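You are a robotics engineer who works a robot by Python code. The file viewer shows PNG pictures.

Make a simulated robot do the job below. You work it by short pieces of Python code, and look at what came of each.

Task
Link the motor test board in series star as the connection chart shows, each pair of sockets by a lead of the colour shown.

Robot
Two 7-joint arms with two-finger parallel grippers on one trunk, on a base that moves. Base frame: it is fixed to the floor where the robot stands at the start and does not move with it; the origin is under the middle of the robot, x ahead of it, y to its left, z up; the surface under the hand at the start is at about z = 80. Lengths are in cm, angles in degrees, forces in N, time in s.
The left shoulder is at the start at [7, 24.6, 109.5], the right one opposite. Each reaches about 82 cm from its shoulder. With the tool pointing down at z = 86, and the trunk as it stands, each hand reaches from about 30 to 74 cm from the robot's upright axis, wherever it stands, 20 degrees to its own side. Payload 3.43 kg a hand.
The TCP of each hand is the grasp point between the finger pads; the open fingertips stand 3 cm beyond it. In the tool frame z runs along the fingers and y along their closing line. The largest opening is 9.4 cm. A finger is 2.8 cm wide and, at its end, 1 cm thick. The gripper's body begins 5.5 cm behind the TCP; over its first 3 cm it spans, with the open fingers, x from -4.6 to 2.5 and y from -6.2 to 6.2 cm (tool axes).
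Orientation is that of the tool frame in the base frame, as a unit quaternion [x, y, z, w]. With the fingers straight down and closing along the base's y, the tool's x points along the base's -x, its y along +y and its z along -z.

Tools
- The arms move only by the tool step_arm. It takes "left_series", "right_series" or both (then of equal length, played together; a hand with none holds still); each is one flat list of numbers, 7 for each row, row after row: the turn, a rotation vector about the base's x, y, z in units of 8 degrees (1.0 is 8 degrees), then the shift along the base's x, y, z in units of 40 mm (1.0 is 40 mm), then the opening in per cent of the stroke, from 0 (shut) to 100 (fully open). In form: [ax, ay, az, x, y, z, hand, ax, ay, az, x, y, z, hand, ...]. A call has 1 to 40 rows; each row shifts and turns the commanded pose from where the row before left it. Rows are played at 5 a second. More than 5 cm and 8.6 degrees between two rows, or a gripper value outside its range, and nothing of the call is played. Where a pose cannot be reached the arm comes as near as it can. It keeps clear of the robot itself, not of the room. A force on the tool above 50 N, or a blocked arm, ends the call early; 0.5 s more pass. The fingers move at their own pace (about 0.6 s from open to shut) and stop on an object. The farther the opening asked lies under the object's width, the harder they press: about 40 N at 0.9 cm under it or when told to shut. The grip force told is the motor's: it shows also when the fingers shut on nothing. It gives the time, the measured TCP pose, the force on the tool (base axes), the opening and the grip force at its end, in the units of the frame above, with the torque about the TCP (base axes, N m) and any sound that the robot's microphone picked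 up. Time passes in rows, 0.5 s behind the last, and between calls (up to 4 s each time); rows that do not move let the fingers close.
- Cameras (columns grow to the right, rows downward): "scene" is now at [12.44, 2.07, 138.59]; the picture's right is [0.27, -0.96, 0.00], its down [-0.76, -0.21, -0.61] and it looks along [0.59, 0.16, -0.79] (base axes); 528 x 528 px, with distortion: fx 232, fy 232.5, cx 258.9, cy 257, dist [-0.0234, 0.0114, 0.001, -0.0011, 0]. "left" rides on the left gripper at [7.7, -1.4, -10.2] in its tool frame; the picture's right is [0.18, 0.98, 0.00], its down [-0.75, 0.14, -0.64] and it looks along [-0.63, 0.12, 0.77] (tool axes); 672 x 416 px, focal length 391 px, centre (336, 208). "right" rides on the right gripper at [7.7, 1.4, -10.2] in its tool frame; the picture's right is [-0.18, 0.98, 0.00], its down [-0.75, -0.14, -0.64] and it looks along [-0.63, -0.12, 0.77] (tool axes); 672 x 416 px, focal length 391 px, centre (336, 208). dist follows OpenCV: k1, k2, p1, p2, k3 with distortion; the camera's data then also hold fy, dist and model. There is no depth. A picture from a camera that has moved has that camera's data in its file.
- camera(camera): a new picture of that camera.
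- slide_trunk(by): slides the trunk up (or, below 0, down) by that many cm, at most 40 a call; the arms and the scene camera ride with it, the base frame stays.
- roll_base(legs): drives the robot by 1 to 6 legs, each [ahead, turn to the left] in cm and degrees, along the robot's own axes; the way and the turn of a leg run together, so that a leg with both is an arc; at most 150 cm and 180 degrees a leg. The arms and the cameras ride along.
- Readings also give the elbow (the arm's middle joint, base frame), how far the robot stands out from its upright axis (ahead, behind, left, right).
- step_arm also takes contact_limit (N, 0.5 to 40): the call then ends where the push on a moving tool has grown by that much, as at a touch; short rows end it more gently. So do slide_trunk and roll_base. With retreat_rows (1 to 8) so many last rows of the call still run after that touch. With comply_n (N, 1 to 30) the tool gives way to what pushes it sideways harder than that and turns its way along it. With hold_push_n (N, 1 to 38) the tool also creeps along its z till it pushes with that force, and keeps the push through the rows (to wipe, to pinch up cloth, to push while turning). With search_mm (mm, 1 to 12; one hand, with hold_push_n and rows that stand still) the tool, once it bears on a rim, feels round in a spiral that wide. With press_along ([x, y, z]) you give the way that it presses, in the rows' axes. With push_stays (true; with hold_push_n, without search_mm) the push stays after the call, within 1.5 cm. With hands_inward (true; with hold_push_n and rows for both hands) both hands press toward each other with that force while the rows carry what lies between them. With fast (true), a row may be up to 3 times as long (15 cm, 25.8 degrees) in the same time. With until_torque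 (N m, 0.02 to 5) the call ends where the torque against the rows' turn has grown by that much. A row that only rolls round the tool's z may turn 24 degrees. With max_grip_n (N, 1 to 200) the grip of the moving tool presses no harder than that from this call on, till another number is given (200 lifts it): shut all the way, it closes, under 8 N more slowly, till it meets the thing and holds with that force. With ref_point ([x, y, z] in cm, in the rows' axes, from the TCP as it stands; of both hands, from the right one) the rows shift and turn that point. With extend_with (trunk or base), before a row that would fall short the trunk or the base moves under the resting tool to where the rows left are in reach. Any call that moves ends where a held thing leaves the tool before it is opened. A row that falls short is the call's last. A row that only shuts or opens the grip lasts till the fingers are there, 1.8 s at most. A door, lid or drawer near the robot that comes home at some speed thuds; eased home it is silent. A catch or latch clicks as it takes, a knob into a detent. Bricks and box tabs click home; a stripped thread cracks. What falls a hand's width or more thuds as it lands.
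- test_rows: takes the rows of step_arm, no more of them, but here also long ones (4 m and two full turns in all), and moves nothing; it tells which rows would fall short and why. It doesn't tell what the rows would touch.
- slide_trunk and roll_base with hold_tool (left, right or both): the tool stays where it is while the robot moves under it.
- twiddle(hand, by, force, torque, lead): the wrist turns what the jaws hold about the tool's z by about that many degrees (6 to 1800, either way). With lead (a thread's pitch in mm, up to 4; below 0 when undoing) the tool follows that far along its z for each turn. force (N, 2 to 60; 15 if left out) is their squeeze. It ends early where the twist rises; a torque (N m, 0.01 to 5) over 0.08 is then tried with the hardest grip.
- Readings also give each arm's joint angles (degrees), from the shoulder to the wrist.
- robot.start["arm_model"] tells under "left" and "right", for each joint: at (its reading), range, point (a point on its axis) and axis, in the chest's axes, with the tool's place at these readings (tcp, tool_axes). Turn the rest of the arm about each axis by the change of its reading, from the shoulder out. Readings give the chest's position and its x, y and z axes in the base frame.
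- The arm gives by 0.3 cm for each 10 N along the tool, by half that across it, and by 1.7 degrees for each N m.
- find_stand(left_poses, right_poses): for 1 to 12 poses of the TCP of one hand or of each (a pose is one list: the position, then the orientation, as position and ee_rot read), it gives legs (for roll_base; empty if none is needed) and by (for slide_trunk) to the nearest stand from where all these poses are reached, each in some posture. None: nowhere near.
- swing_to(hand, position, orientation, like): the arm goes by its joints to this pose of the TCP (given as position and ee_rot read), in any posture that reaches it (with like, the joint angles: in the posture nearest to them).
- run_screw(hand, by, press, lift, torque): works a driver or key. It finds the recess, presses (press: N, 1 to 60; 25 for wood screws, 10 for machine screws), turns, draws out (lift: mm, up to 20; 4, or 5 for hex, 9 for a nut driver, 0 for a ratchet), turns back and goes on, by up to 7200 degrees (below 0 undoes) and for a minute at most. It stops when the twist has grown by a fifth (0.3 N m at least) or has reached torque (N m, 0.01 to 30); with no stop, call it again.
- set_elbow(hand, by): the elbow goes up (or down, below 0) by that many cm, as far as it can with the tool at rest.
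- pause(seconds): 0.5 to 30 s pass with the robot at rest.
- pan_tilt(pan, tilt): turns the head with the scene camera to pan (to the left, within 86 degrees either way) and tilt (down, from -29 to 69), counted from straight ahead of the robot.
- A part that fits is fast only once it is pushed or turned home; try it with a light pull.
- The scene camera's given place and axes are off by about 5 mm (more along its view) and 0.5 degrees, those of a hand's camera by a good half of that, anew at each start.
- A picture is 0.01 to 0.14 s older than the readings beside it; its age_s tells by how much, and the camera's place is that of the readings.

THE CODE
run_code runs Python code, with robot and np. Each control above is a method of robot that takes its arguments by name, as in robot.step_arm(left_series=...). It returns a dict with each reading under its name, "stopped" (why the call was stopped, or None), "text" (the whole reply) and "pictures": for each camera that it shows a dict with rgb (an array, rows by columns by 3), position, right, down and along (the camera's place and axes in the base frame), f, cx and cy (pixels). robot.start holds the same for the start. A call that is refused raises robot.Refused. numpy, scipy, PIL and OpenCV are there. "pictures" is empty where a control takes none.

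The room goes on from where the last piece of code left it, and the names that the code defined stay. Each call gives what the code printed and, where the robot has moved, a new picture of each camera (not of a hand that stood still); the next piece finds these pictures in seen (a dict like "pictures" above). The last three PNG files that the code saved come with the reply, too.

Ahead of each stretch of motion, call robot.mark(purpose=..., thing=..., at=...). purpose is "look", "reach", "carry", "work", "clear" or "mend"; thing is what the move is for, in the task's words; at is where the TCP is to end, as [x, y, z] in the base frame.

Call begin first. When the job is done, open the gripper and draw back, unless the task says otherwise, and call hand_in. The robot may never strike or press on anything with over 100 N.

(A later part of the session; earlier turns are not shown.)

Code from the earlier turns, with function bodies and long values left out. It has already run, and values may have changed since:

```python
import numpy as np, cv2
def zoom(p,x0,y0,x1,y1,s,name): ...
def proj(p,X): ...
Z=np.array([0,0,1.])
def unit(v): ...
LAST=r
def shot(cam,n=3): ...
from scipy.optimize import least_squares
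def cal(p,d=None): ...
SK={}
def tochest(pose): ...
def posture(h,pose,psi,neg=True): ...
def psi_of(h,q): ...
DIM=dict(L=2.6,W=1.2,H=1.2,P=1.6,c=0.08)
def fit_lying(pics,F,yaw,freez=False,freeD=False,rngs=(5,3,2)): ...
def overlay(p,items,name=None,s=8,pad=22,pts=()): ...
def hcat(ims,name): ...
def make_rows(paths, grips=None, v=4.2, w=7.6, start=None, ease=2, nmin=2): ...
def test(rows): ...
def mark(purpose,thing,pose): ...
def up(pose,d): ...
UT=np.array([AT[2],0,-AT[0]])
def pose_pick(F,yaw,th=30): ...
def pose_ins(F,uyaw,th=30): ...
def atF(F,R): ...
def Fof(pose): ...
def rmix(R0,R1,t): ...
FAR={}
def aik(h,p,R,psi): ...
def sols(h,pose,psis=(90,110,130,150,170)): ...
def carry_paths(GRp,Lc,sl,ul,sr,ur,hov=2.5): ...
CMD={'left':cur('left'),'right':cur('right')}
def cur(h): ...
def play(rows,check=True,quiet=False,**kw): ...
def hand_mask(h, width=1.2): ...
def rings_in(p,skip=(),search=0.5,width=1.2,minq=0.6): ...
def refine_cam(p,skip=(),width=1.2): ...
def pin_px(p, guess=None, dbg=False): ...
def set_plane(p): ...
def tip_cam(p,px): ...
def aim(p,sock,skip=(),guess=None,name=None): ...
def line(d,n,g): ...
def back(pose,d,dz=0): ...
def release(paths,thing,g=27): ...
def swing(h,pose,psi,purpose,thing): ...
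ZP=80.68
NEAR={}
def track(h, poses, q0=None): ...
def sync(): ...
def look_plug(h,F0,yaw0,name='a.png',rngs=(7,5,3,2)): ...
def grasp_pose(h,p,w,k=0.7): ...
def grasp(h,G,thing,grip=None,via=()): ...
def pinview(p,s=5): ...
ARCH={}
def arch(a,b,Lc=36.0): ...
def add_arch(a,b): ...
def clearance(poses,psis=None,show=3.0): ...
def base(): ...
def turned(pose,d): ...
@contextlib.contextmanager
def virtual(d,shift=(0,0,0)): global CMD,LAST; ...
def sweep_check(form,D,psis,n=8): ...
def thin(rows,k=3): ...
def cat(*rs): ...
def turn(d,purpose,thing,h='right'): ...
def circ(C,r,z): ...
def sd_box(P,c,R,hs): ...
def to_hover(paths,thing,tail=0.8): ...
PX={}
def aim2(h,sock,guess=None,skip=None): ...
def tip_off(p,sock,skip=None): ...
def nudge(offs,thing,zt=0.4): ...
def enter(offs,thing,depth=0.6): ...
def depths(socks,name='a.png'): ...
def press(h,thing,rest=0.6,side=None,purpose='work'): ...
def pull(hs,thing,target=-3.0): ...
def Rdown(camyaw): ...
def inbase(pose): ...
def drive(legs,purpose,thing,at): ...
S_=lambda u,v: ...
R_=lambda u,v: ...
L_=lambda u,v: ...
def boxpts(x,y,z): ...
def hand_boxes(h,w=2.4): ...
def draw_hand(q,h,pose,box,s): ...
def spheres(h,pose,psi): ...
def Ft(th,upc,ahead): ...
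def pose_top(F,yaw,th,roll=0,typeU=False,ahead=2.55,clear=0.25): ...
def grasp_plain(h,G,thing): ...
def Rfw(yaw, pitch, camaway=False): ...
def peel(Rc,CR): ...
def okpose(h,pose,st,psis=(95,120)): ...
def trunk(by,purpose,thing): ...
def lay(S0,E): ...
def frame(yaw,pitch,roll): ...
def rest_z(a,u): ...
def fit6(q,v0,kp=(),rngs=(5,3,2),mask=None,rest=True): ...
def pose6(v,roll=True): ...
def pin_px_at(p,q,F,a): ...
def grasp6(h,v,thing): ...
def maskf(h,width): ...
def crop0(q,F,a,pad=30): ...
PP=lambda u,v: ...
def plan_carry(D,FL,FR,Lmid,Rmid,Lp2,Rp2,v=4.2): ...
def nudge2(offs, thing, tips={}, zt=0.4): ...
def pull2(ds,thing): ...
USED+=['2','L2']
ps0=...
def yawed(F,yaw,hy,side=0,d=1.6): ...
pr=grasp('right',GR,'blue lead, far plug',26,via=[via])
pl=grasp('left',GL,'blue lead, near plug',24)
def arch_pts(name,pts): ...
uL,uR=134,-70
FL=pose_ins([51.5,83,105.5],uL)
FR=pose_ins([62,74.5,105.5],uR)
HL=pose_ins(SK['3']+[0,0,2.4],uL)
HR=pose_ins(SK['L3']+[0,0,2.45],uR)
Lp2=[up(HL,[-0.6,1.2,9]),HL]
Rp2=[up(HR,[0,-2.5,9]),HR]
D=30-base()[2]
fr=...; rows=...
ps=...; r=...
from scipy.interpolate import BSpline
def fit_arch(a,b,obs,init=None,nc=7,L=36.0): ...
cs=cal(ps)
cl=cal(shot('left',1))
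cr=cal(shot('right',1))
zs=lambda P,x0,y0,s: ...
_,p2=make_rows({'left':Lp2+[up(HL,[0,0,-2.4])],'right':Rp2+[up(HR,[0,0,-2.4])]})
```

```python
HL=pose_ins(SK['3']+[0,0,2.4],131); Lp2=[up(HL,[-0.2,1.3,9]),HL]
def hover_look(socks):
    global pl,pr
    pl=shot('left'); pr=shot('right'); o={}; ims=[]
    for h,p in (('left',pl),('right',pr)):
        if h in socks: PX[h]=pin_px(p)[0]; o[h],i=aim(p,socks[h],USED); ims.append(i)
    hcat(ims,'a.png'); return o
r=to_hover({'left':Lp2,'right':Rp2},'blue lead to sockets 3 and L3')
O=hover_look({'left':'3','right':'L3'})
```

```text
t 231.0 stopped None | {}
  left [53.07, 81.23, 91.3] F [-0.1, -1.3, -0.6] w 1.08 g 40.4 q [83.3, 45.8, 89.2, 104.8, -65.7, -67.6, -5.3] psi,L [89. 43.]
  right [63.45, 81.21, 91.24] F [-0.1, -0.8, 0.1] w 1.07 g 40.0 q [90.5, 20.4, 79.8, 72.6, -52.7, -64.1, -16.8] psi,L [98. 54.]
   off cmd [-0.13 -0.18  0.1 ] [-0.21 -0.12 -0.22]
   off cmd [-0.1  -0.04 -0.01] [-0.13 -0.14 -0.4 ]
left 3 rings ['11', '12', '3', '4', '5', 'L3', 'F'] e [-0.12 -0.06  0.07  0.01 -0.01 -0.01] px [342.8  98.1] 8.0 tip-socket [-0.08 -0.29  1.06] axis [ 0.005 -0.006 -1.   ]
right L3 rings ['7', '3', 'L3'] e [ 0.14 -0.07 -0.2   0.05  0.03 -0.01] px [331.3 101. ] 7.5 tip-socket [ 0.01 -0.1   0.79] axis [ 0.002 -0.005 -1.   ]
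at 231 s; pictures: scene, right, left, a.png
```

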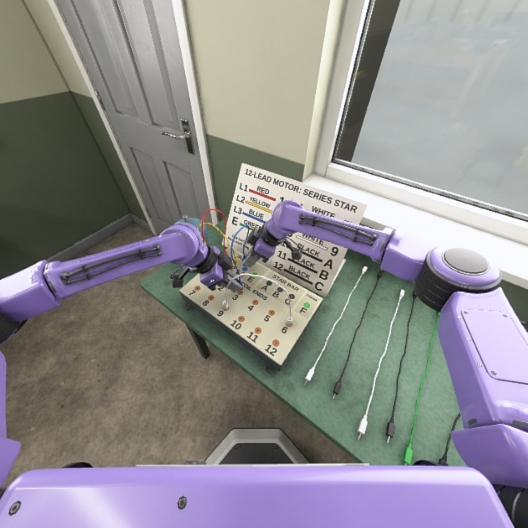

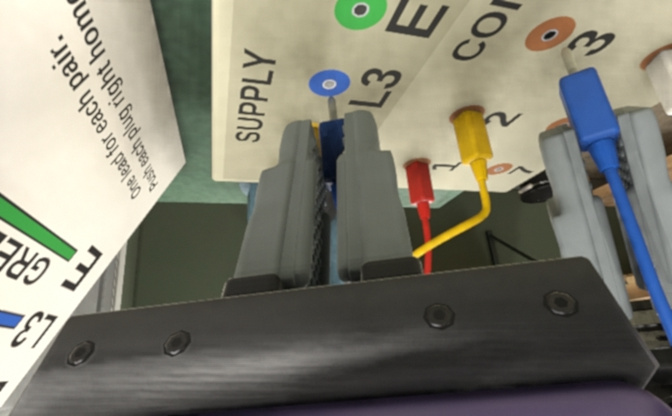

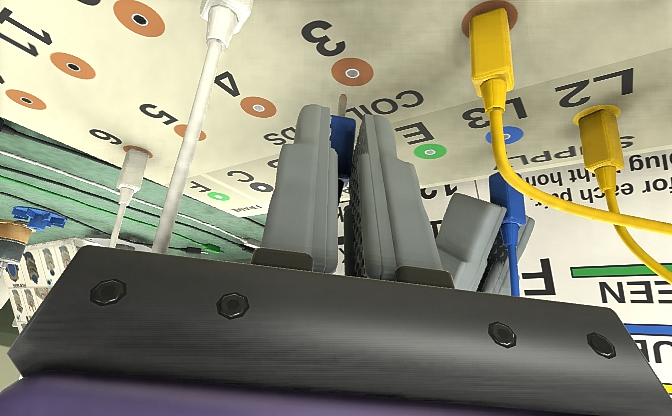

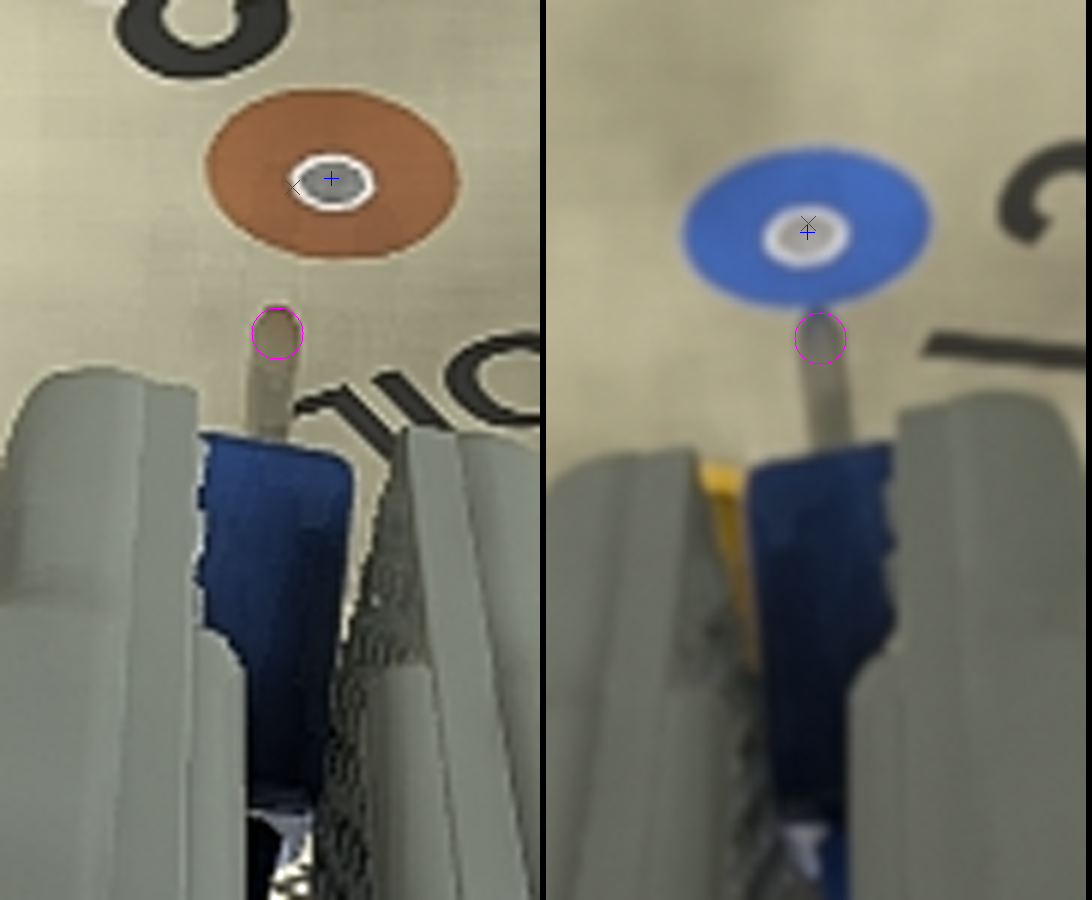

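```python
def recheck(socks,name='a.png'):
    global pl,pr
    pl=shot('left'); pr=shot('right'); o={}; Q={}; ims=[]
    for h,p in (('left',pl),('right',pr)):
        if h in socks: o[h],Q[h],rg=tip_off(p,socks[h]); print(h,socks[h],o[h].round(2),list(rg))
        else: Q[h]=refine_cam(p,USED)[0]
    for h in socks:
        item=[(SK[socks[h]]+o[h]+[0,0,DIM['P']],-Z,unit(cur(h)[1]@UT))]
        for k in (h,'left' if h=='right' else 'right'):
            x,y=proj(Q[k],item[0][0])[0]
            if (item[0][0]-Q[k]['position'])@Q[k]['along']>3 and 25<x<647 and 25<y<260: ims.append(overlay(Q[k],item,s=5,pad=26))
    hcat(ims,name); return o
r=nudge2(O,'blue lead to sockets 3 and L3')
O=recheck({'left':'3','right':'L3'})
```

```text
left 3 [0.05 0.01 0.43] ['10', '11', '3', '4', '5', 'L3', 'F']
right L3 [-0.09 -0.05  0.32] ['7', '3', 'L3']
at 232 s; pictures: scene, right, left, a.png
```

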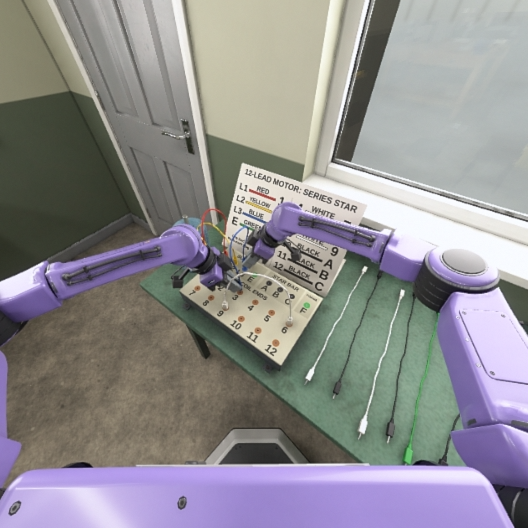

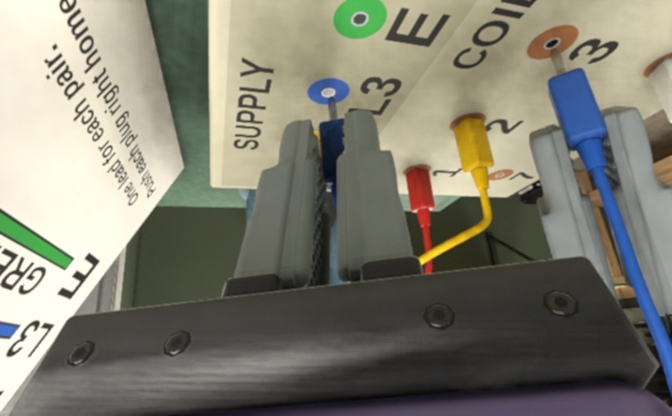

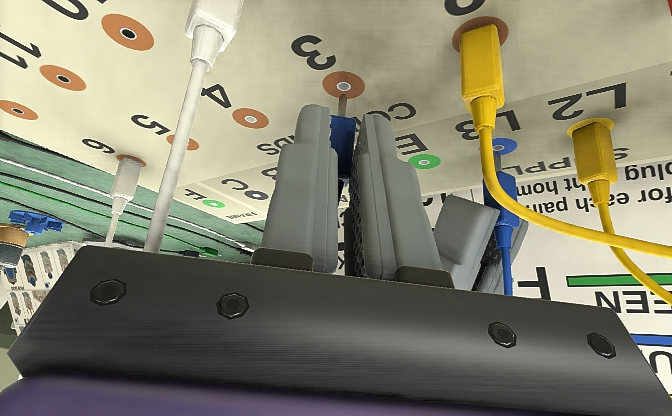

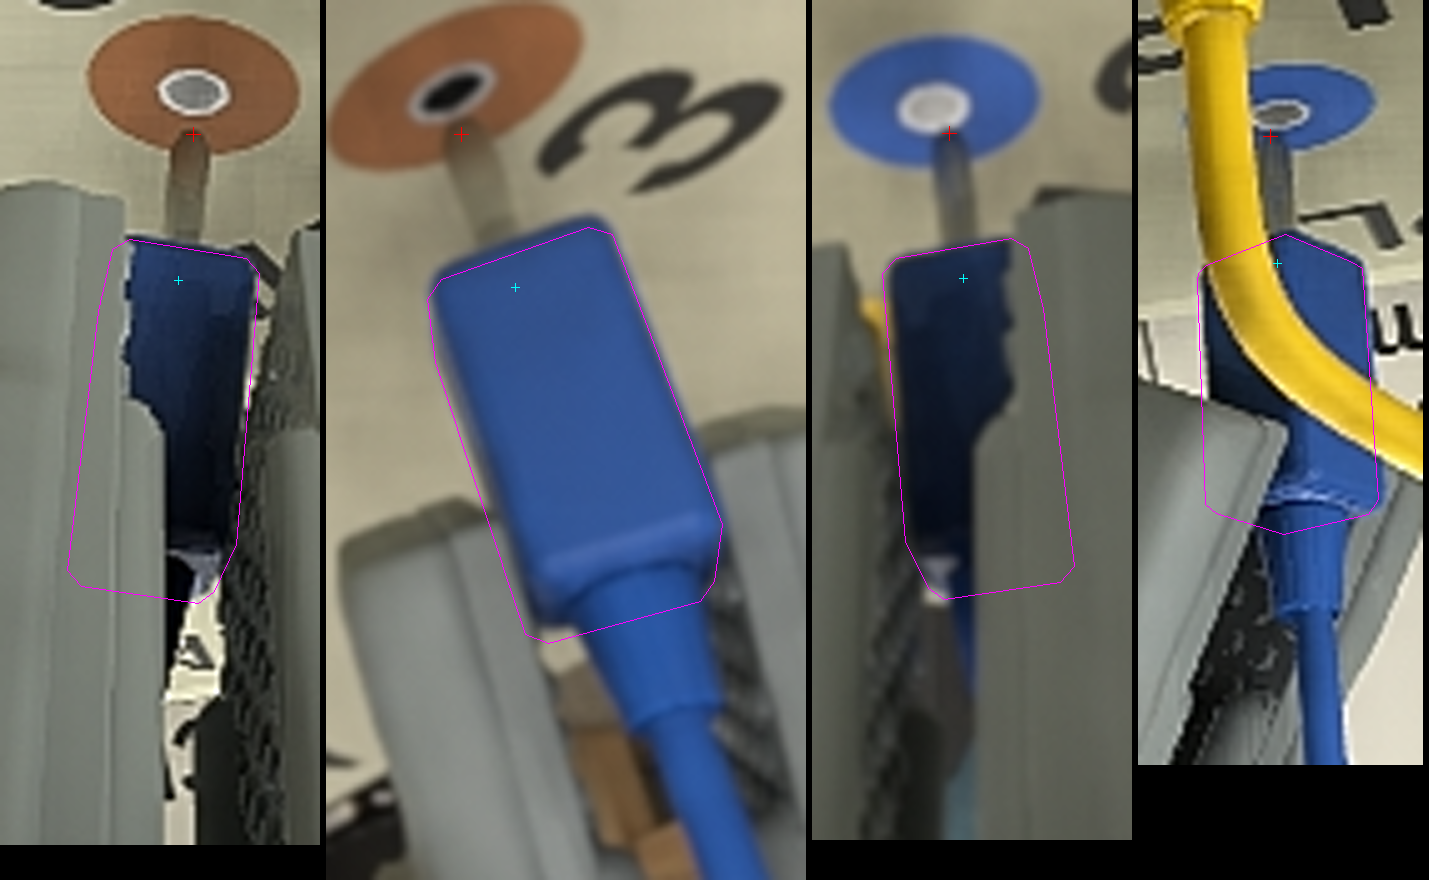

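```python
O['left']=O['left']+[0.03,-0.04,-0.04]
r=enter(O,'blue lead into sockets 3 and L3')
d=depths({'left':'3','right':'L3'})
```

```text
t 234.2 stopped stopped in row 6 (left hand): the force on the tool changed by as much as was asked; the commanded pose now lies on the row's line, as far along as the tool got | {}
  left [53.14, 81.53, 89.84] F [-0.5, 0.1, -0.8] w 1.08 g 39.8 q [81.6, 45.6, 88.5, 103.7, -67.2, -65.8, -7.1] psi,L [89. 43.]
  right [63.52, 81.35, 90.04] F [0.2, -0.9, 1.7] w 1.07 g 40.7 q [89.3, 19.8, 79.1, 71.8, -53.4, -62.5, -18.0] psi,L [98. 54.]
   off cmd [0. 0. 0.] [0. 0. 0.]
   off cmd [0. 0. 0.] [0. 0. 0.]
left 3 tip-socket [-0.04  0.05 -0.46] ['10', '11', '5', 'L3', 'F']
right L3 tip-socket [-0.02  0.03 -0.41] ['3', 'E']
at 234 s; pictures: scene, right, left, a.png
```

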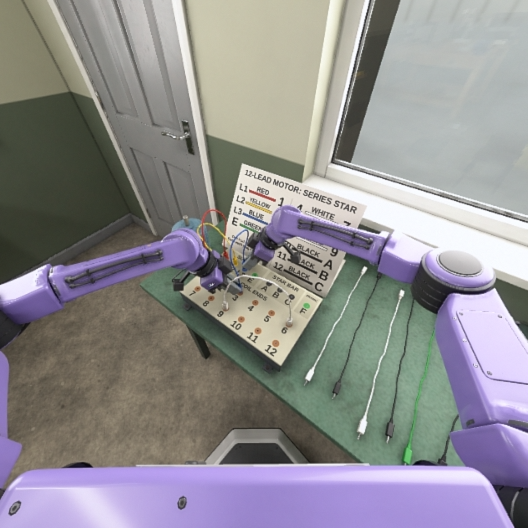

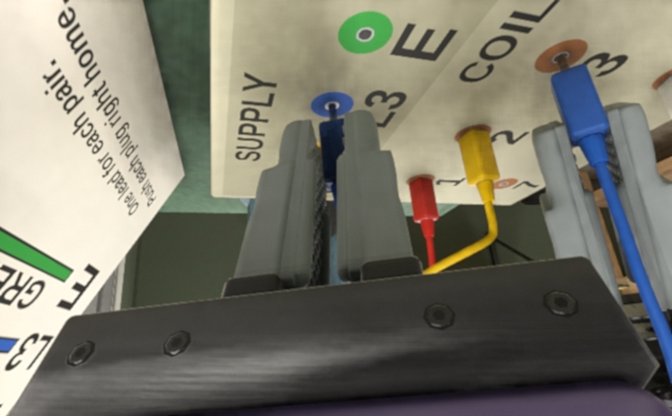

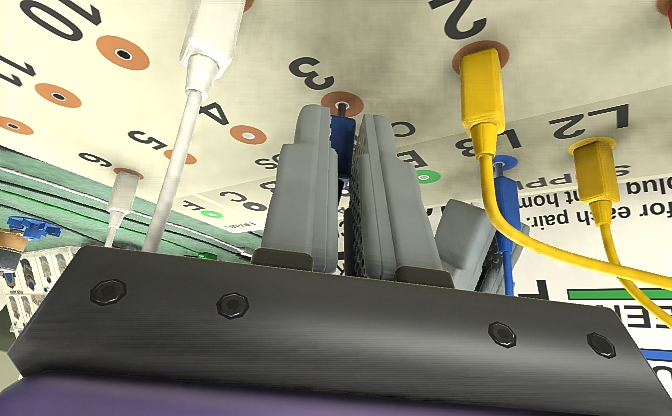

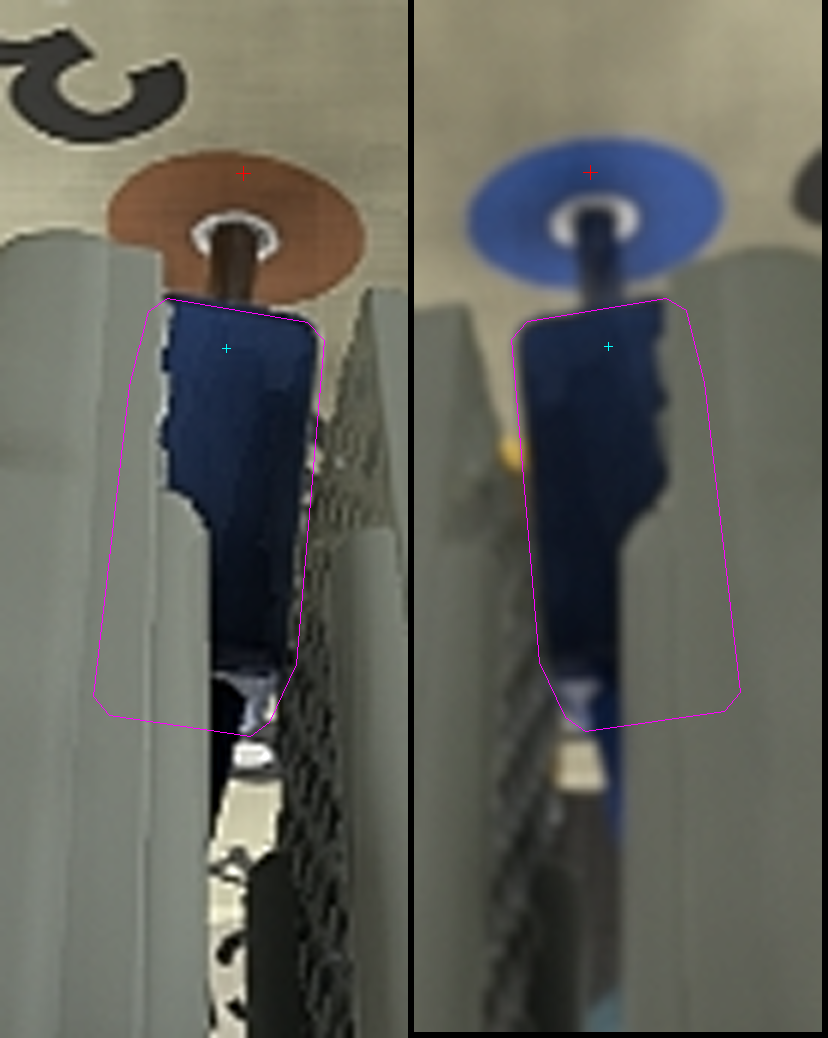

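```python
def seat(socks,colour,d,pullc=0.36):
    ok=True
    for h,s in socks.items():
        r=press(h,f'{colour} plug home in socket {s}',rest=1.38+d[h][2]); ok&=('snap' in r['text'])
    d=depths(socks)
    if ok and all(v[2]<-1.2 for v in d.values()):
        r=pull2({h:float(np.clip(pullc+0.03*(LAST[h+'_contact_force'][2]-1.5),0.25,0.45)) for h in socks},colour+' lead'); d=depths(socks,None)
    return d
d=seat({'left':'3','right':'L3'},'blue',d)
```

```text
t 236.7 stopped stopped in row 10 (left hand): the force on the tool changed by as much as was asked; the commanded pose now lies on the row's line, as far along as the tool got | {'heard': 'snap'}
  left [53.16, 81.67, 88.97] F [-0.7, -1.7, 1.5] w 1.08 g 40.0 q [81.3, 45.4, 87.4, 103.1, -67.6, -64.3, -8.4] psi,L [90. 44.]
   off cmd [0. 0. 0.] [0. 0. 0.]
t 239.5 stopped stopped in row 11 (right hand): the force on the tool changed by as much as was asked; the commanded pose now lies on the row's line, as far along as the tool got | {'heard': 'snap'}
  right [63.78, 81.29, 89.08] F [-0.4, -0.6, 1.8] w 1.07 g 40.2 q [88.5, 19.7, 78.3, 71.2, -53.2, -60.7, -19.7] psi,L [99. 54.]
   off cmd [0. 0. 0.] [0. 0. 0.]
left 3 tip-socket [-0.02  0.07 -1.33] ['10', '11', '5', 'F']
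right L3 tip-socket [ 0.    0.03 -1.37] ['3', 'E']
t 240.5 stopped None | {}
  left [53.31, 81.7, 88.87] F [-3.7, -3.6, -3.8] w 1.08 g 39.7 q [81.7, 45.1, 87.2, 102.7, -66.9, -65.0, -8.3] psi,L [90. 44.]
  right [63.6, 81.48, 89.02] F [-0.3, 0.6, -4.1] w 1.07 g 39.9 q [89.2, 19.5, 77.8, 71.5, -53.5, -60.9, -18.8] psi,L [99. 54.]
   off cmd [ 0.15  0.03 -0.44] [-0.09  0.53 -0.23]
   off cmd [-0.18  0.19 -0.43] [-0.71 -0.38  0.01]
left 3 tip-socket [-0.02  0.12 -1.29] ['10', '11', '5', 'F']
right L3 tip-socket [ 0.    0.02 -1.37] ['3', 'E']
at 241 s; pictures: scene, right, left, a.png
```

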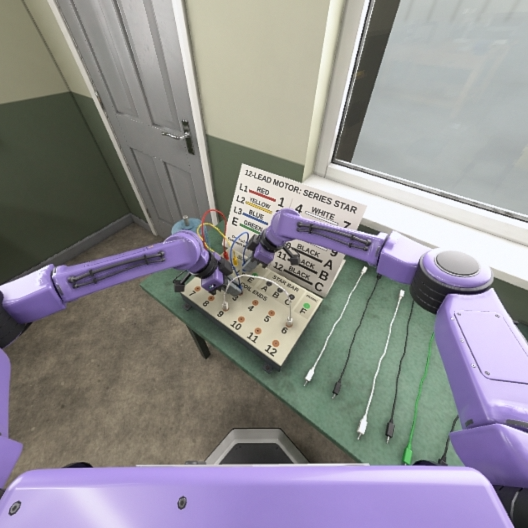

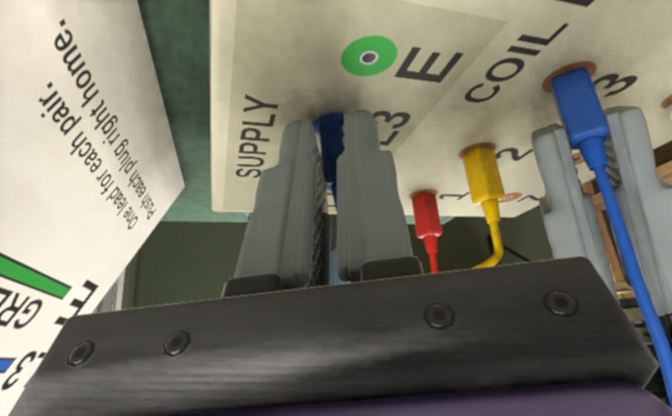

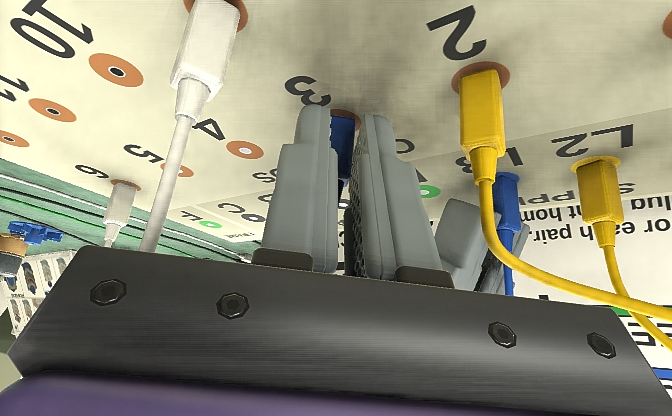

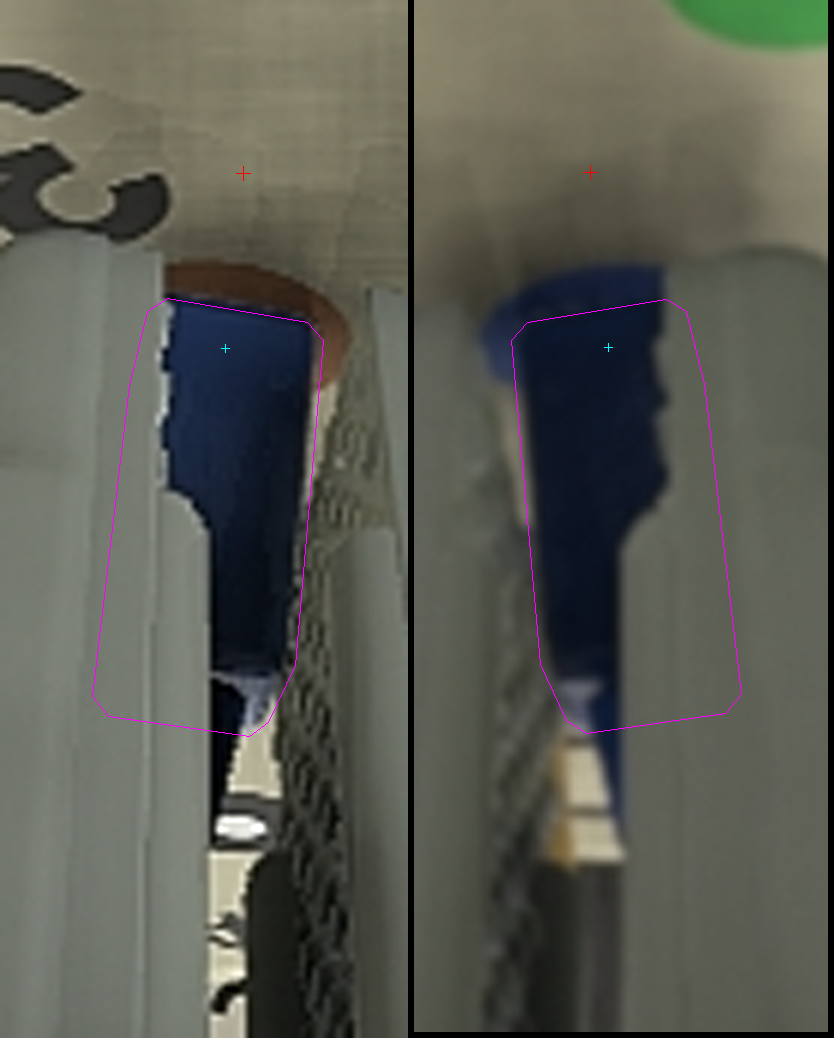

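```python
USED+=['3','L3']
def feas(h,P,psis=(80,100,120)):
    out=[]
    for s in psis:
        q=posture(h,P,s)
        if q is not None and q[5]<-15 and -19<q[1]<85 and q[5]>-150 and abs(q[6])<160 and abs(q[4])<160: out.append(s)
    p,R=tochest(P); L=np.linalg.norm(p-19*R[:,2]-[7,24.62*(1 if h=='left' else -1),0])
    return ('' if 29<L<60.3 else '!')+''.join(str(s//10)+',' for s in out)+'L%d'%L
items=[('w1n','left',pose_pick([43.97,53.5,ZP],173)),('w1f','right',pose_pick([86,49.8,ZP],-4)),('7','left',pose_ins(SK['7'],140)),('4','right',pose_ins(SK['4'],-45)),
 ('b1n','left',pose_pick([44.6,46.7,ZP],177)),('b1f','right',pose_pick([87,44.4,ZP],-1)),('10','left',pose_ins(SK['10'],170)),('A','right',pose_ins(SK['A'],-65)),
 ('w2n','left',pose_pick([40,39.35,ZP],177)),('w2f','right',pose_pick([82,36.5,ZP],-3)),('8','left',pose_ins(SK['8'],170)),('5','right',pose_ins(SK['5'],-35))]
items2=[('b2n','left',pose_pick([42.4,33.9,ZP],179)),('b2f','right',pose_pick([85,32.7,ZP],-1)),('11','left',pose_ins(SK['11'],174)),('B','right',pose_ins(SK['B'],-65)),
 ('b3n','left',pose_pick([40.8,24.6,ZP],175)),('b3f','right',pose_pick([80,20.6,ZP],10)),('12','left',pose_ins(SK['12'],180)),('C','right',pose_ins(SK['C'],-65)),
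 ('gn','left',pose_pick([39.65,30.3,ZP],173.6)),('gf','right',pose_pick([82,25.5,ZP],-5)),('F','left',pose_ins(SK['F'],-130)),('E','right',pose_ins(SK['E'],-48))]
for it in (items,items2):
    print('     '+''.join('%-13s'%i[0] for i in it))
    for hd in (30,20,15,10,5,0,-5,-10,-15,-20,-25):
        with virtual(hd-base()[2]): print('%4d '%hd+''.join('%-13s'%feas(h,P) for _,h,P in it))
```

```text
w1n          w1f          7            4            b1n          b1f          10           A            w2n          w2f          8            5            
  30 !L65         8,10,12,L44  8,10,12,L42  8,10,12,L46  !L68         8,10,12,L43  8,10,12,L30  8,10,12,L48  !L68         12,L37       8,10,12,L34  8,10,12,L44  
  20 !L61         8,10,12,L48  10,12,L38    8,10,12,L51  !L64         8,10,12,L47  !8,10,12,L26 8,10,12,L52  !L65         10,12,L41    8,10,12,L30  8,10,12,L48  
  15 L60          8,10,12,L50  12,L36       8,10,12,L53  !L63         8,10,12,L49  !L24         8,10,12,L54  !L63         10,12,L42    !10,12,L28   8,10,12,L50  
  10 10,12,L58    8,10,12,L52  8,L35        8,10,12,L55  !L61         8,10,12,L51  !L22         8,10,12,L56  !L61         8,10,12,L44  !L26         8,10,12,L53  
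   5 10,12,L56    8,10,12,L54  8,L33        8,10,12,L57  8,10,12,L59  8,10,12,L53  !L20         8,10,12,L58  8,L59        8,10,12,L46  !L24         8,10,12,L55  
   0 8,10,12,L54  8,10,12,L56  L32          8,10,L59     8,10,12,L57  8,10,12,L55  !L18         !8,10,L60    8,10,12,L58  8,10,12,L48  !L23         8,10,12,L57  
  -5 8,10,12,L52  8,10,12,L58  L32          !L61         8,10,12,L55  8,10,12,L57  !L16         !L62         8,10,12,L56  8,10,12,L50  !L22         8,10,L59     
 -10 8,10,12,L50  !8,10,L60    L31          !L62         8,10,12,L53  8,10,12,L59  !L14         !L64         8,10,12,L54  8,10,12,L52  !L21         !L60         
 -15 8,10,12,L47  !L62         L31          !L64         8,10,12,L51  !8,10,12,L61 !L13         !L66         8,10,12,L52  8,10,12,L54  !L21         !L62         
 -20 8,10,12,L45  !L64         L31          !L66         8,10,12,L49  !L63         !L13         !L68         8,10,12,L50  8,10,12,L56  !L21         !L64         
 -25 8,10,12,L44  !L66         L32          !L67         8,10,12,L47  !L64         !L12         !L70         8,10,12,L48  8,10,12,L58  !L21         !L66         
     b2n          b2f          11           B            b3n          b3f          12           C            gn           gf           F            E            
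  30 !L72         L39          8,10,12,L30  8,10,12,L45  !L78         8,L39        8,10,12,L31  8,10,12,L42  !L73         L37          8,10,12,L52  8,10,12,L55  
  20 !L69         12,L42       !8,10,12,L26 8,10,12,L49  !L75         L40          !8,10,12,L27 8,10,12,L46  !L71         L40          12,L48       8,10,12,L59  
  15 !L68         10,12,L44    !L24         8,10,12,L51  !L74         L41          !8,10,12,L25 8,10,12,L49  !L69         L41          L46          !8,10,12,L61 
  10 !L66         10,12,L46    !L22         8,10,12,L53  !L72         L43          !L23         8,10,12,L51  !L68         L43          L44          !L64         
   5 !L64         10,12,L48    !L19         8,10,12,L56  !L70         8,L44        !L22         8,10,12,L53  !L66         12,L45       L42          !L66         
   0 !L62         8,10,12,L50  !L17         8,10,12,L58  !L69         8,L46        !L20         8,10,12,L55  !L64         10,12,L47    L40          !L68         
  -5 !8,10,L60    8,10,12,L52  !L15         8,10,L60     !L67         8,L48        !L18         8,10,12,L57  !L62         10,12,L49    L38          !L70         
 -10 8,10,12,L58  8,10,12,L54  !L14         !L62         !L65         8,L50        !L16         8,10,L59     !8,L60       8,10,12,L51  L36          !L71         
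 -15 8,10,12,L56  8,10,12,L56  !L12         !L64         !L63         8,L52        !L14         !L61         8,10,12,L59  8,10,12,L53  L34          !L73         
 -20 8,10,12,L54  8,10,12,L58  !L11         !L65         !8,10,L61    8,10,L54     !L12         !L63         8,10,12,L57  8,10,12,L55  L32          !L75         
 -25 8,10,12,L52  !8,10,12,L60 !L10         !L67         8,10,12,L59  8,10,L56     !L11         !L65         8,10,12,L55  8,10,12,L57  L29          !L77
at 241 s; pictures: none, as the robot has not moved
```

```python
def plan_leave(D,GL0,GR0,Lmid,Rmid,WL,WR,tl=0.45,tr=0.55,b=7.5,g=(27,27),show=True):
    Lc,Rc=cur('left'),cur('right'); gl,gr=turned(GL0,-D),turned(GR0,-D)
    pre=lambda F:turned((np.array(F,float),np.eye(3)),-D)[0]
    Lp=[back(Lc,b)]+[atF(F,rmix(Lc[1],gl[1],t)) for F,t in Lmid]+[atF(pre(WL),rmix(Lc[1],gl[1],tl))]
    Rp=[back(Rc,b)]+[atF(F,rmix(Rc[1],gr[1],t)) for F,t in Rmid]+[atF(pre(WR),rmix(Rc[1],gr[1],tr))]
    rows,poses=make_rows({'left':Lp,'right':Rp},{'left':[g[0]]+[27]*(len(Lp)-1),'right':[g[1]]+[27]*(len(Rp)-1)})
    for h,gg in zip(('left','right'),g):
        rows[h][:,6]=np.maximum(rows[h][:,6],gg); rows[h]=np.vstack([[[0,0,0,0,0,0,gg]],rows[h]])
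    print('ends',Fof(Lp[-1]).round(1),Fof(Rp[-1]).round(1),len(rows['left']),test(rows)); clearance(poses)
    qs={h:track(h,poses[h])[-1][0] for h in poses}; ps={h:psi_of(h,qs[h])[0] for h in qs}; print({h:(qs[h].round(0).tolist(),round(ps[h])) for h in qs})
    if abs(D)>0.5: sweep_check({'left':Lp[-1],'right':Rp[-1]},D,ps)
    return rows,Lp[-1],Rp[-1],qs
def near_path(Lc,G,hi=103.5):
    F=Fof(G); F0=Fof(Lc); PRE=up(G,[0.4,-0.2,2.8])
    return [atF([F[0]+1.5+0.25*(F0[0]-F[0]),F[1]+0.3*(F0[1]-F[1]),min(hi,F0[2]-5)],rmix(Lc[1],G[1],0.5)),atF(F+[1,-0.2,9],rmix(Lc[1],G[1],0.9)),PRE]
D=9-base()[2]
GL0=pose_pick([43.97,53.5,ZP],172); GR0=pose_pick([86,49.8,ZP],-2)
rows,Le,Re,qs=plan_leave(D,GL0,GR0,[([49.5,84,101],0.08),([46.5,81,106.5],0.27)],[([65.3,78,98],0.1),([68.5,71,102],0.34)],[48,58,106.5],[74,41,102],g=(20,24))
with virtual(D):
    CMD.update({'left':turned(Le,D),'right':turned(Re,D)})
    r2,p2=make_rows({'left':near_path(CMD['left'],GL0)+[GL0]}); tr_=track('left',p2['left'],qs['left'])
    for q,e in tr_[::3]+tr_[-1:]: print(q.round(0),round(e,2),np.round(psi_of('left',q)))
    clearance(p2,{'left':psi_of('left',tr_[-1][0])[0],'right':psi_of('right',qs['right'])[0]})
```

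```text
ends [ 42.6  70.3 106.5] [ 73.   63.9 102. ] 15 every row is in reach
clear {'arms': (5.5, 0, 'fing2', 'fing2'), 'l:plug9': (1.2, 0, 'fing2'), 'l:plug2': (0.4, 0, 'fing2')} plug gap max 31.4
  arches {'l:9-6': (-0.1, 0, 'body'), 'l:2-L2': (0.9, 0, 'fing2')}
{'left': ([125.0, 24.0, 78.0, 101.0, -6.0, -113.0, 57.0], 115), 'right': ([115.0, 45.0, 76.0, 104.0, -70.0, -93.0, -39.0], 103)}
sweep {}
[ 125.   24.   78.  101.   -6. -113.   57.] 0.0 [115.  44.]
[ 125.   13.   71.   92.    6. -119.   66.] 0.0 [122.  48.]
[ 118.    1.   61.   81.   19. -125.   76.] 0.0 [129.  51.]
[ 102.  -10.   50.   67.   25. -128.   82.] 0.0 [132.  55.]
[  90.  -14.   45.   57.   22. -127.   80.] 0.0 [131.  58.]
[  90.  -14.   45.   57.   22. -127.   80.] 0.0 [131.  58.]
clear {'arms': (0.8, 7, 'wrist', 'block'), 'l:board': (1.5, 12, 'body'), 'l:bench': (1.9, 12, 'fing2')} plug gap max 38.9
  arches {'l:9-6': (0.2, 12, 'fore')}
at 241 s; pictures: scene
```

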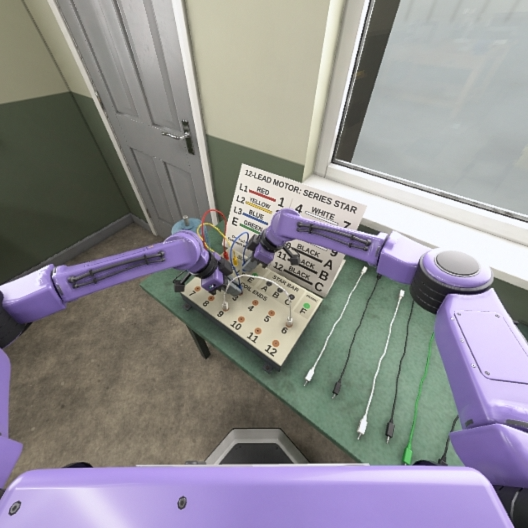

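```python
D=4-base()[2]
rows,Le,Re,qs=plan_leave(D,GL0,GR0,[([49.5,84,101],0.08),([46.5,82,106.5],0.27)],[([65.3,78,98],0.1),([68,71,102],0.34)],[49,57.5,106.5],[73,37,102],g=(20,24))
add_arch('3','L3')
def leave(rows,Le,Re,D,thing,nxt,name='a.png'):
    global ps0,pl0,pr0
    mark('clear',thing,Re); r=play(rows)
    if r and not r['stopped']:
        ps0=shot('scene',2); pl0=shot('left',1); pr0=shot('right',1)
        if abs(D)>0.5: r=turn(D,'reach',nxt)
        c=proj(cal(ps0),[55,77,92])[0].astype(int); zoom(ps0,c[0]-90,c[1]-100,c[0]+90,c[1]+110,5,name)
leave(rows,Le,Re,D,'blue lead','white lead for 4-7')
```

```text
ends [ 41.9  72.8 106.5] [ 72.5  65.1 102. ] 15 every row is in reach
clear {'arms': (5.5, 0, 'fing2', 'fing2'), 'l:plug9': (1.2, 0, 'fing2'), 'l:plug2': (0.4, 0, 'fing2')} plug gap max 31.9
  arches {'l:9-6': (-0.1, 0, 'body'), 'l:2-L2': (0.9, 0, 'fing2')}
{'left': ([125.0, 29.0, 77.0, 103.0, -6.0, -114.0, 57.0], 113), 'right': ([114.0, 45.0, 77.0, 105.0, -71.0, -91.0, -41.0], 102)}
sweep {}
t 244.7 stopped None | {}
  left [42.99, 73.48, 110.16] F [0.3, 1.1, 0.2] w 2.49 g 0.0 q [125.0, 28.6, 76.1, 102.7, -6.1, -113.0, 56.2] psi,L [114.  44.]
  right [70.68, 64.31, 105.51] F [-0.2, -0.1, 0.2] w 2.51 g 0.0 q [114.6, 44.6, 75.0, 105.3, -72.7, -89.6, -40.4] psi,L [103.  43.]
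   off cmd [ 0.16 -0.05 -0.38] [0.42 0.01 0.15]
   off cmd [-0.06  0.14 -0.22] [ 0.15 -0.75 -0.09]
turn None [12.61 49.65  4.4 ] {'left': array([ 0.2 ,  0.1 , -0.21]), 'right': array([ 0.13,  0.25, -0.21])}
at 247 s; pictures: scene, right, left, a.png
```

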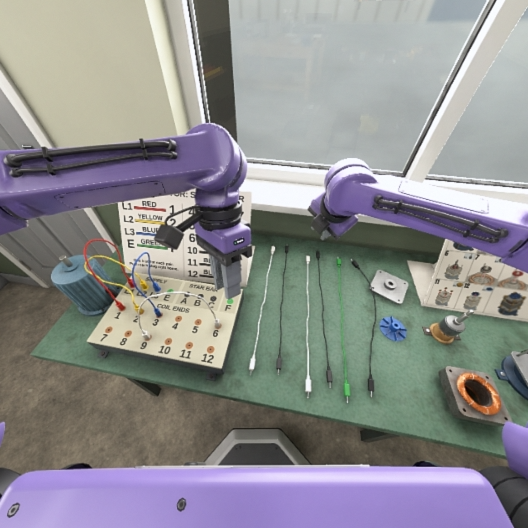

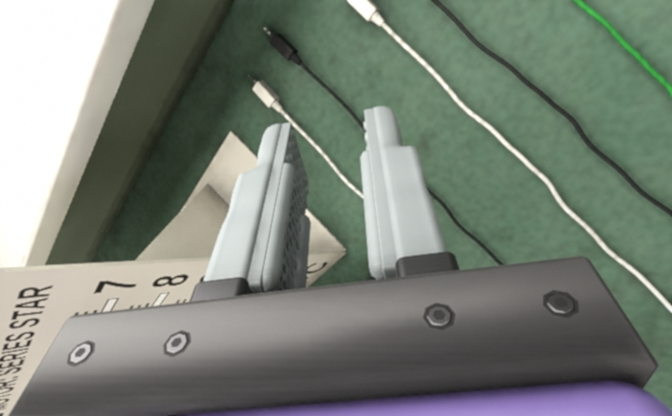

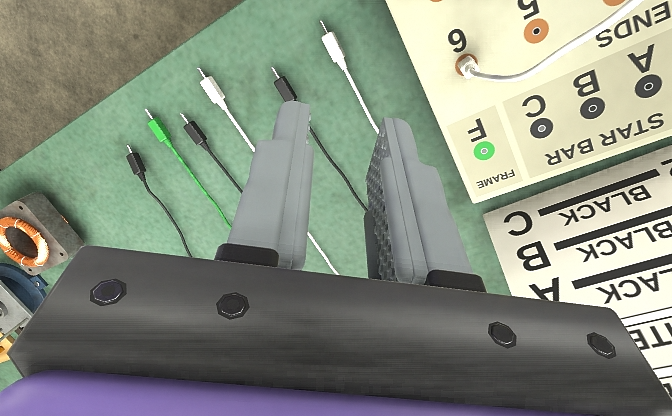

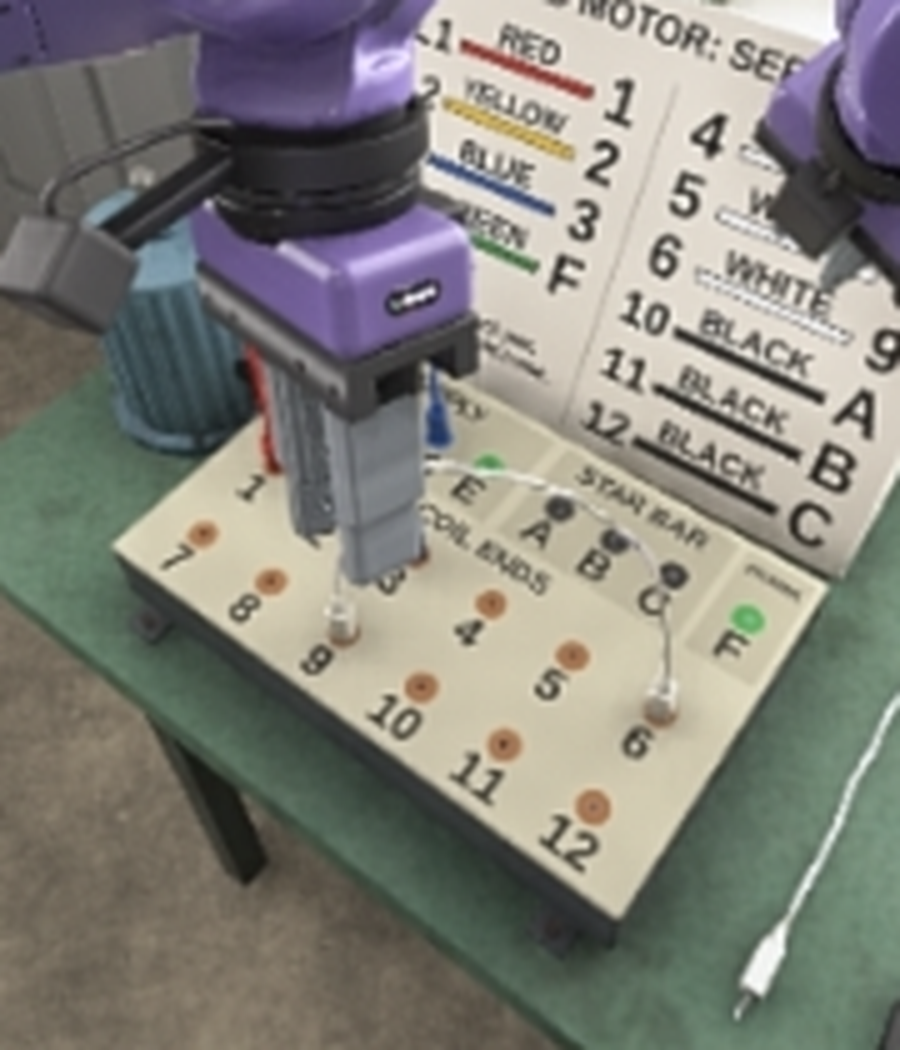

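```python
ps=shot('scene',3); zoom(ps,60,220,250,380,5,'a.png')
pl=shot('left',2); pr=shot('right',2); cl=cal(pl); cr=cal(pr)
for k in ('w1','b1','w2','b2','g'):
    w,m,n=fit_lying([cl],NEAR[k][:3],NEAR[k][3],rngs=(5,3,2)); print(k,w[:4].round(2),round(m,2),n)
w,m,n=fit_lying([cr],FAR['w1'][:3],FAR['w1'][3],rngs=(5,3,2)); print('far w1',w[:4].round(2),round(m,2),n)
GL0=pose_pick([43.97,53.5,ZP],172); Lp=near_path(cur('left'),GL0)
rows,poses=make_rows({'left':Lp},{'left':[27]*3}); r2,p2=make_rows({'left':[GL0]},start={'left':Lp[-1]})
print(len(rows['left']),test(cat(rows,r2))); tr_=track('left',poses['left']+p2['left']); print(tr_[-1][0].round(0),psi_of('left',tr_[-1][0]))
clearance({'left':poses['left']+p2['left']},{'left':psi_of('left',tr_[-1][0])[0]})
```

```text
w1 [ 43.87  53.46  80.68 175.14] 0.45 52
b1 [ 44.48  46.63  80.68 176.85] 0.1 50
w2 [ 39.91  39.48  80.68 176.26] 0.1 51
b2 [ 42.37  34.05  80.68 178.18] 0.07 48
g [ 39.62  30.36  80.68 174.31] 0.13 49
far w1 [87.71 49.85 80.68 -5.98] 0.28 46
11 every row is in reach
[  92.   -7.   45.   64.   18. -121.   78.] (np.float64(130.01127459468944), np.float64(56.02985031249545))
clear {'arms': (3.5, 7, 'wrist', 'block'), 'l:board': (1.5, 14, 'body'), 'l:bench': (1.9, 14, 'fing2')} plug gap max 39.3
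  arches {'l:9-6': (0.3, 14, 'fore')}
at 247 s; pictures: scene, a.png
```

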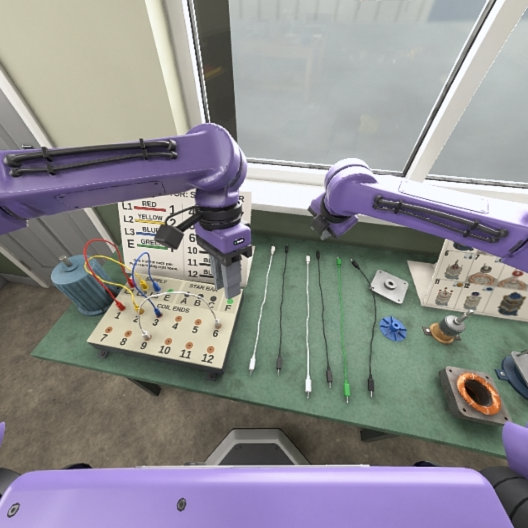

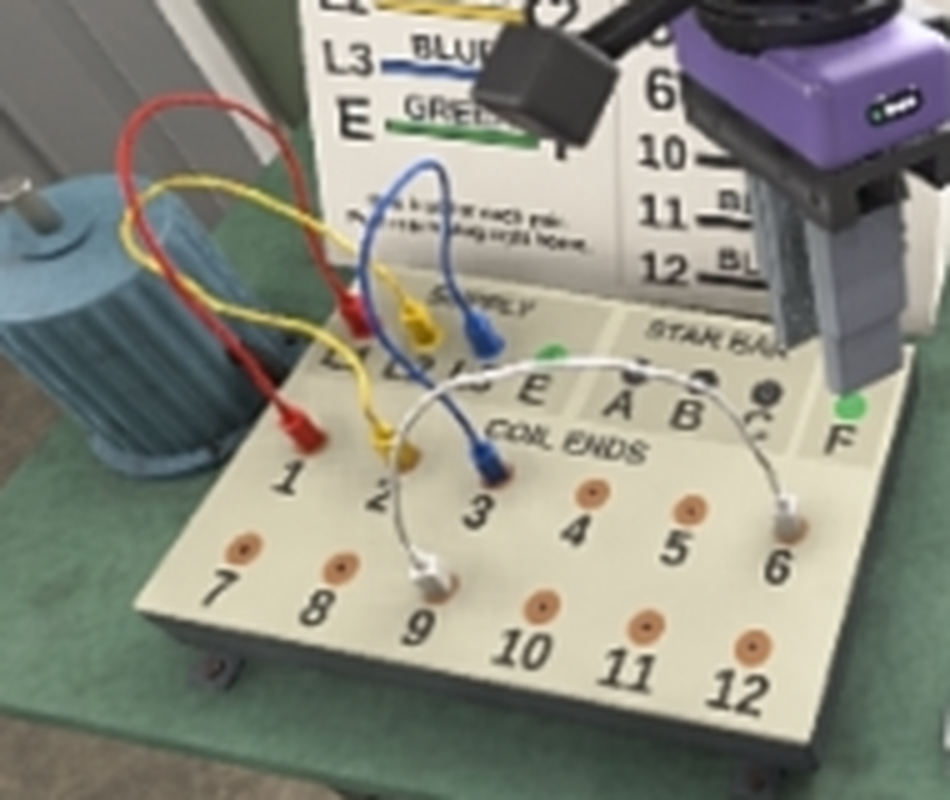

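```python
mark('reach','white lead for 4-7, near plug',GL0); r=play(rows)
pl,w=look_plug('left',NEAR['w1'][:3],NEAR['w1'][3])
```

```text
t 249.5 stopped None | {}
  left [47.75, 52.96, 85.57] F [0.0, -0.1, 0.5] w 2.49 g 0.1 q [95.1, -5.9, 46.3, 66.5, 20.2, -122.6, 80.2] psi,L [131.  55.]
   off cmd [-0.21  0.16 -0.08] [ 0.38 -0.11 -0.04]
left plug [ 43.9   53.47  80.68 174.64] fit 0.14 129 moved [-0.07 -0.02] cam-cmd [-0.28  0.11 -0.17] read-cmd [-0.21  0.16 -0.08]
at 250 s; pictures: scene, left, a.png
```

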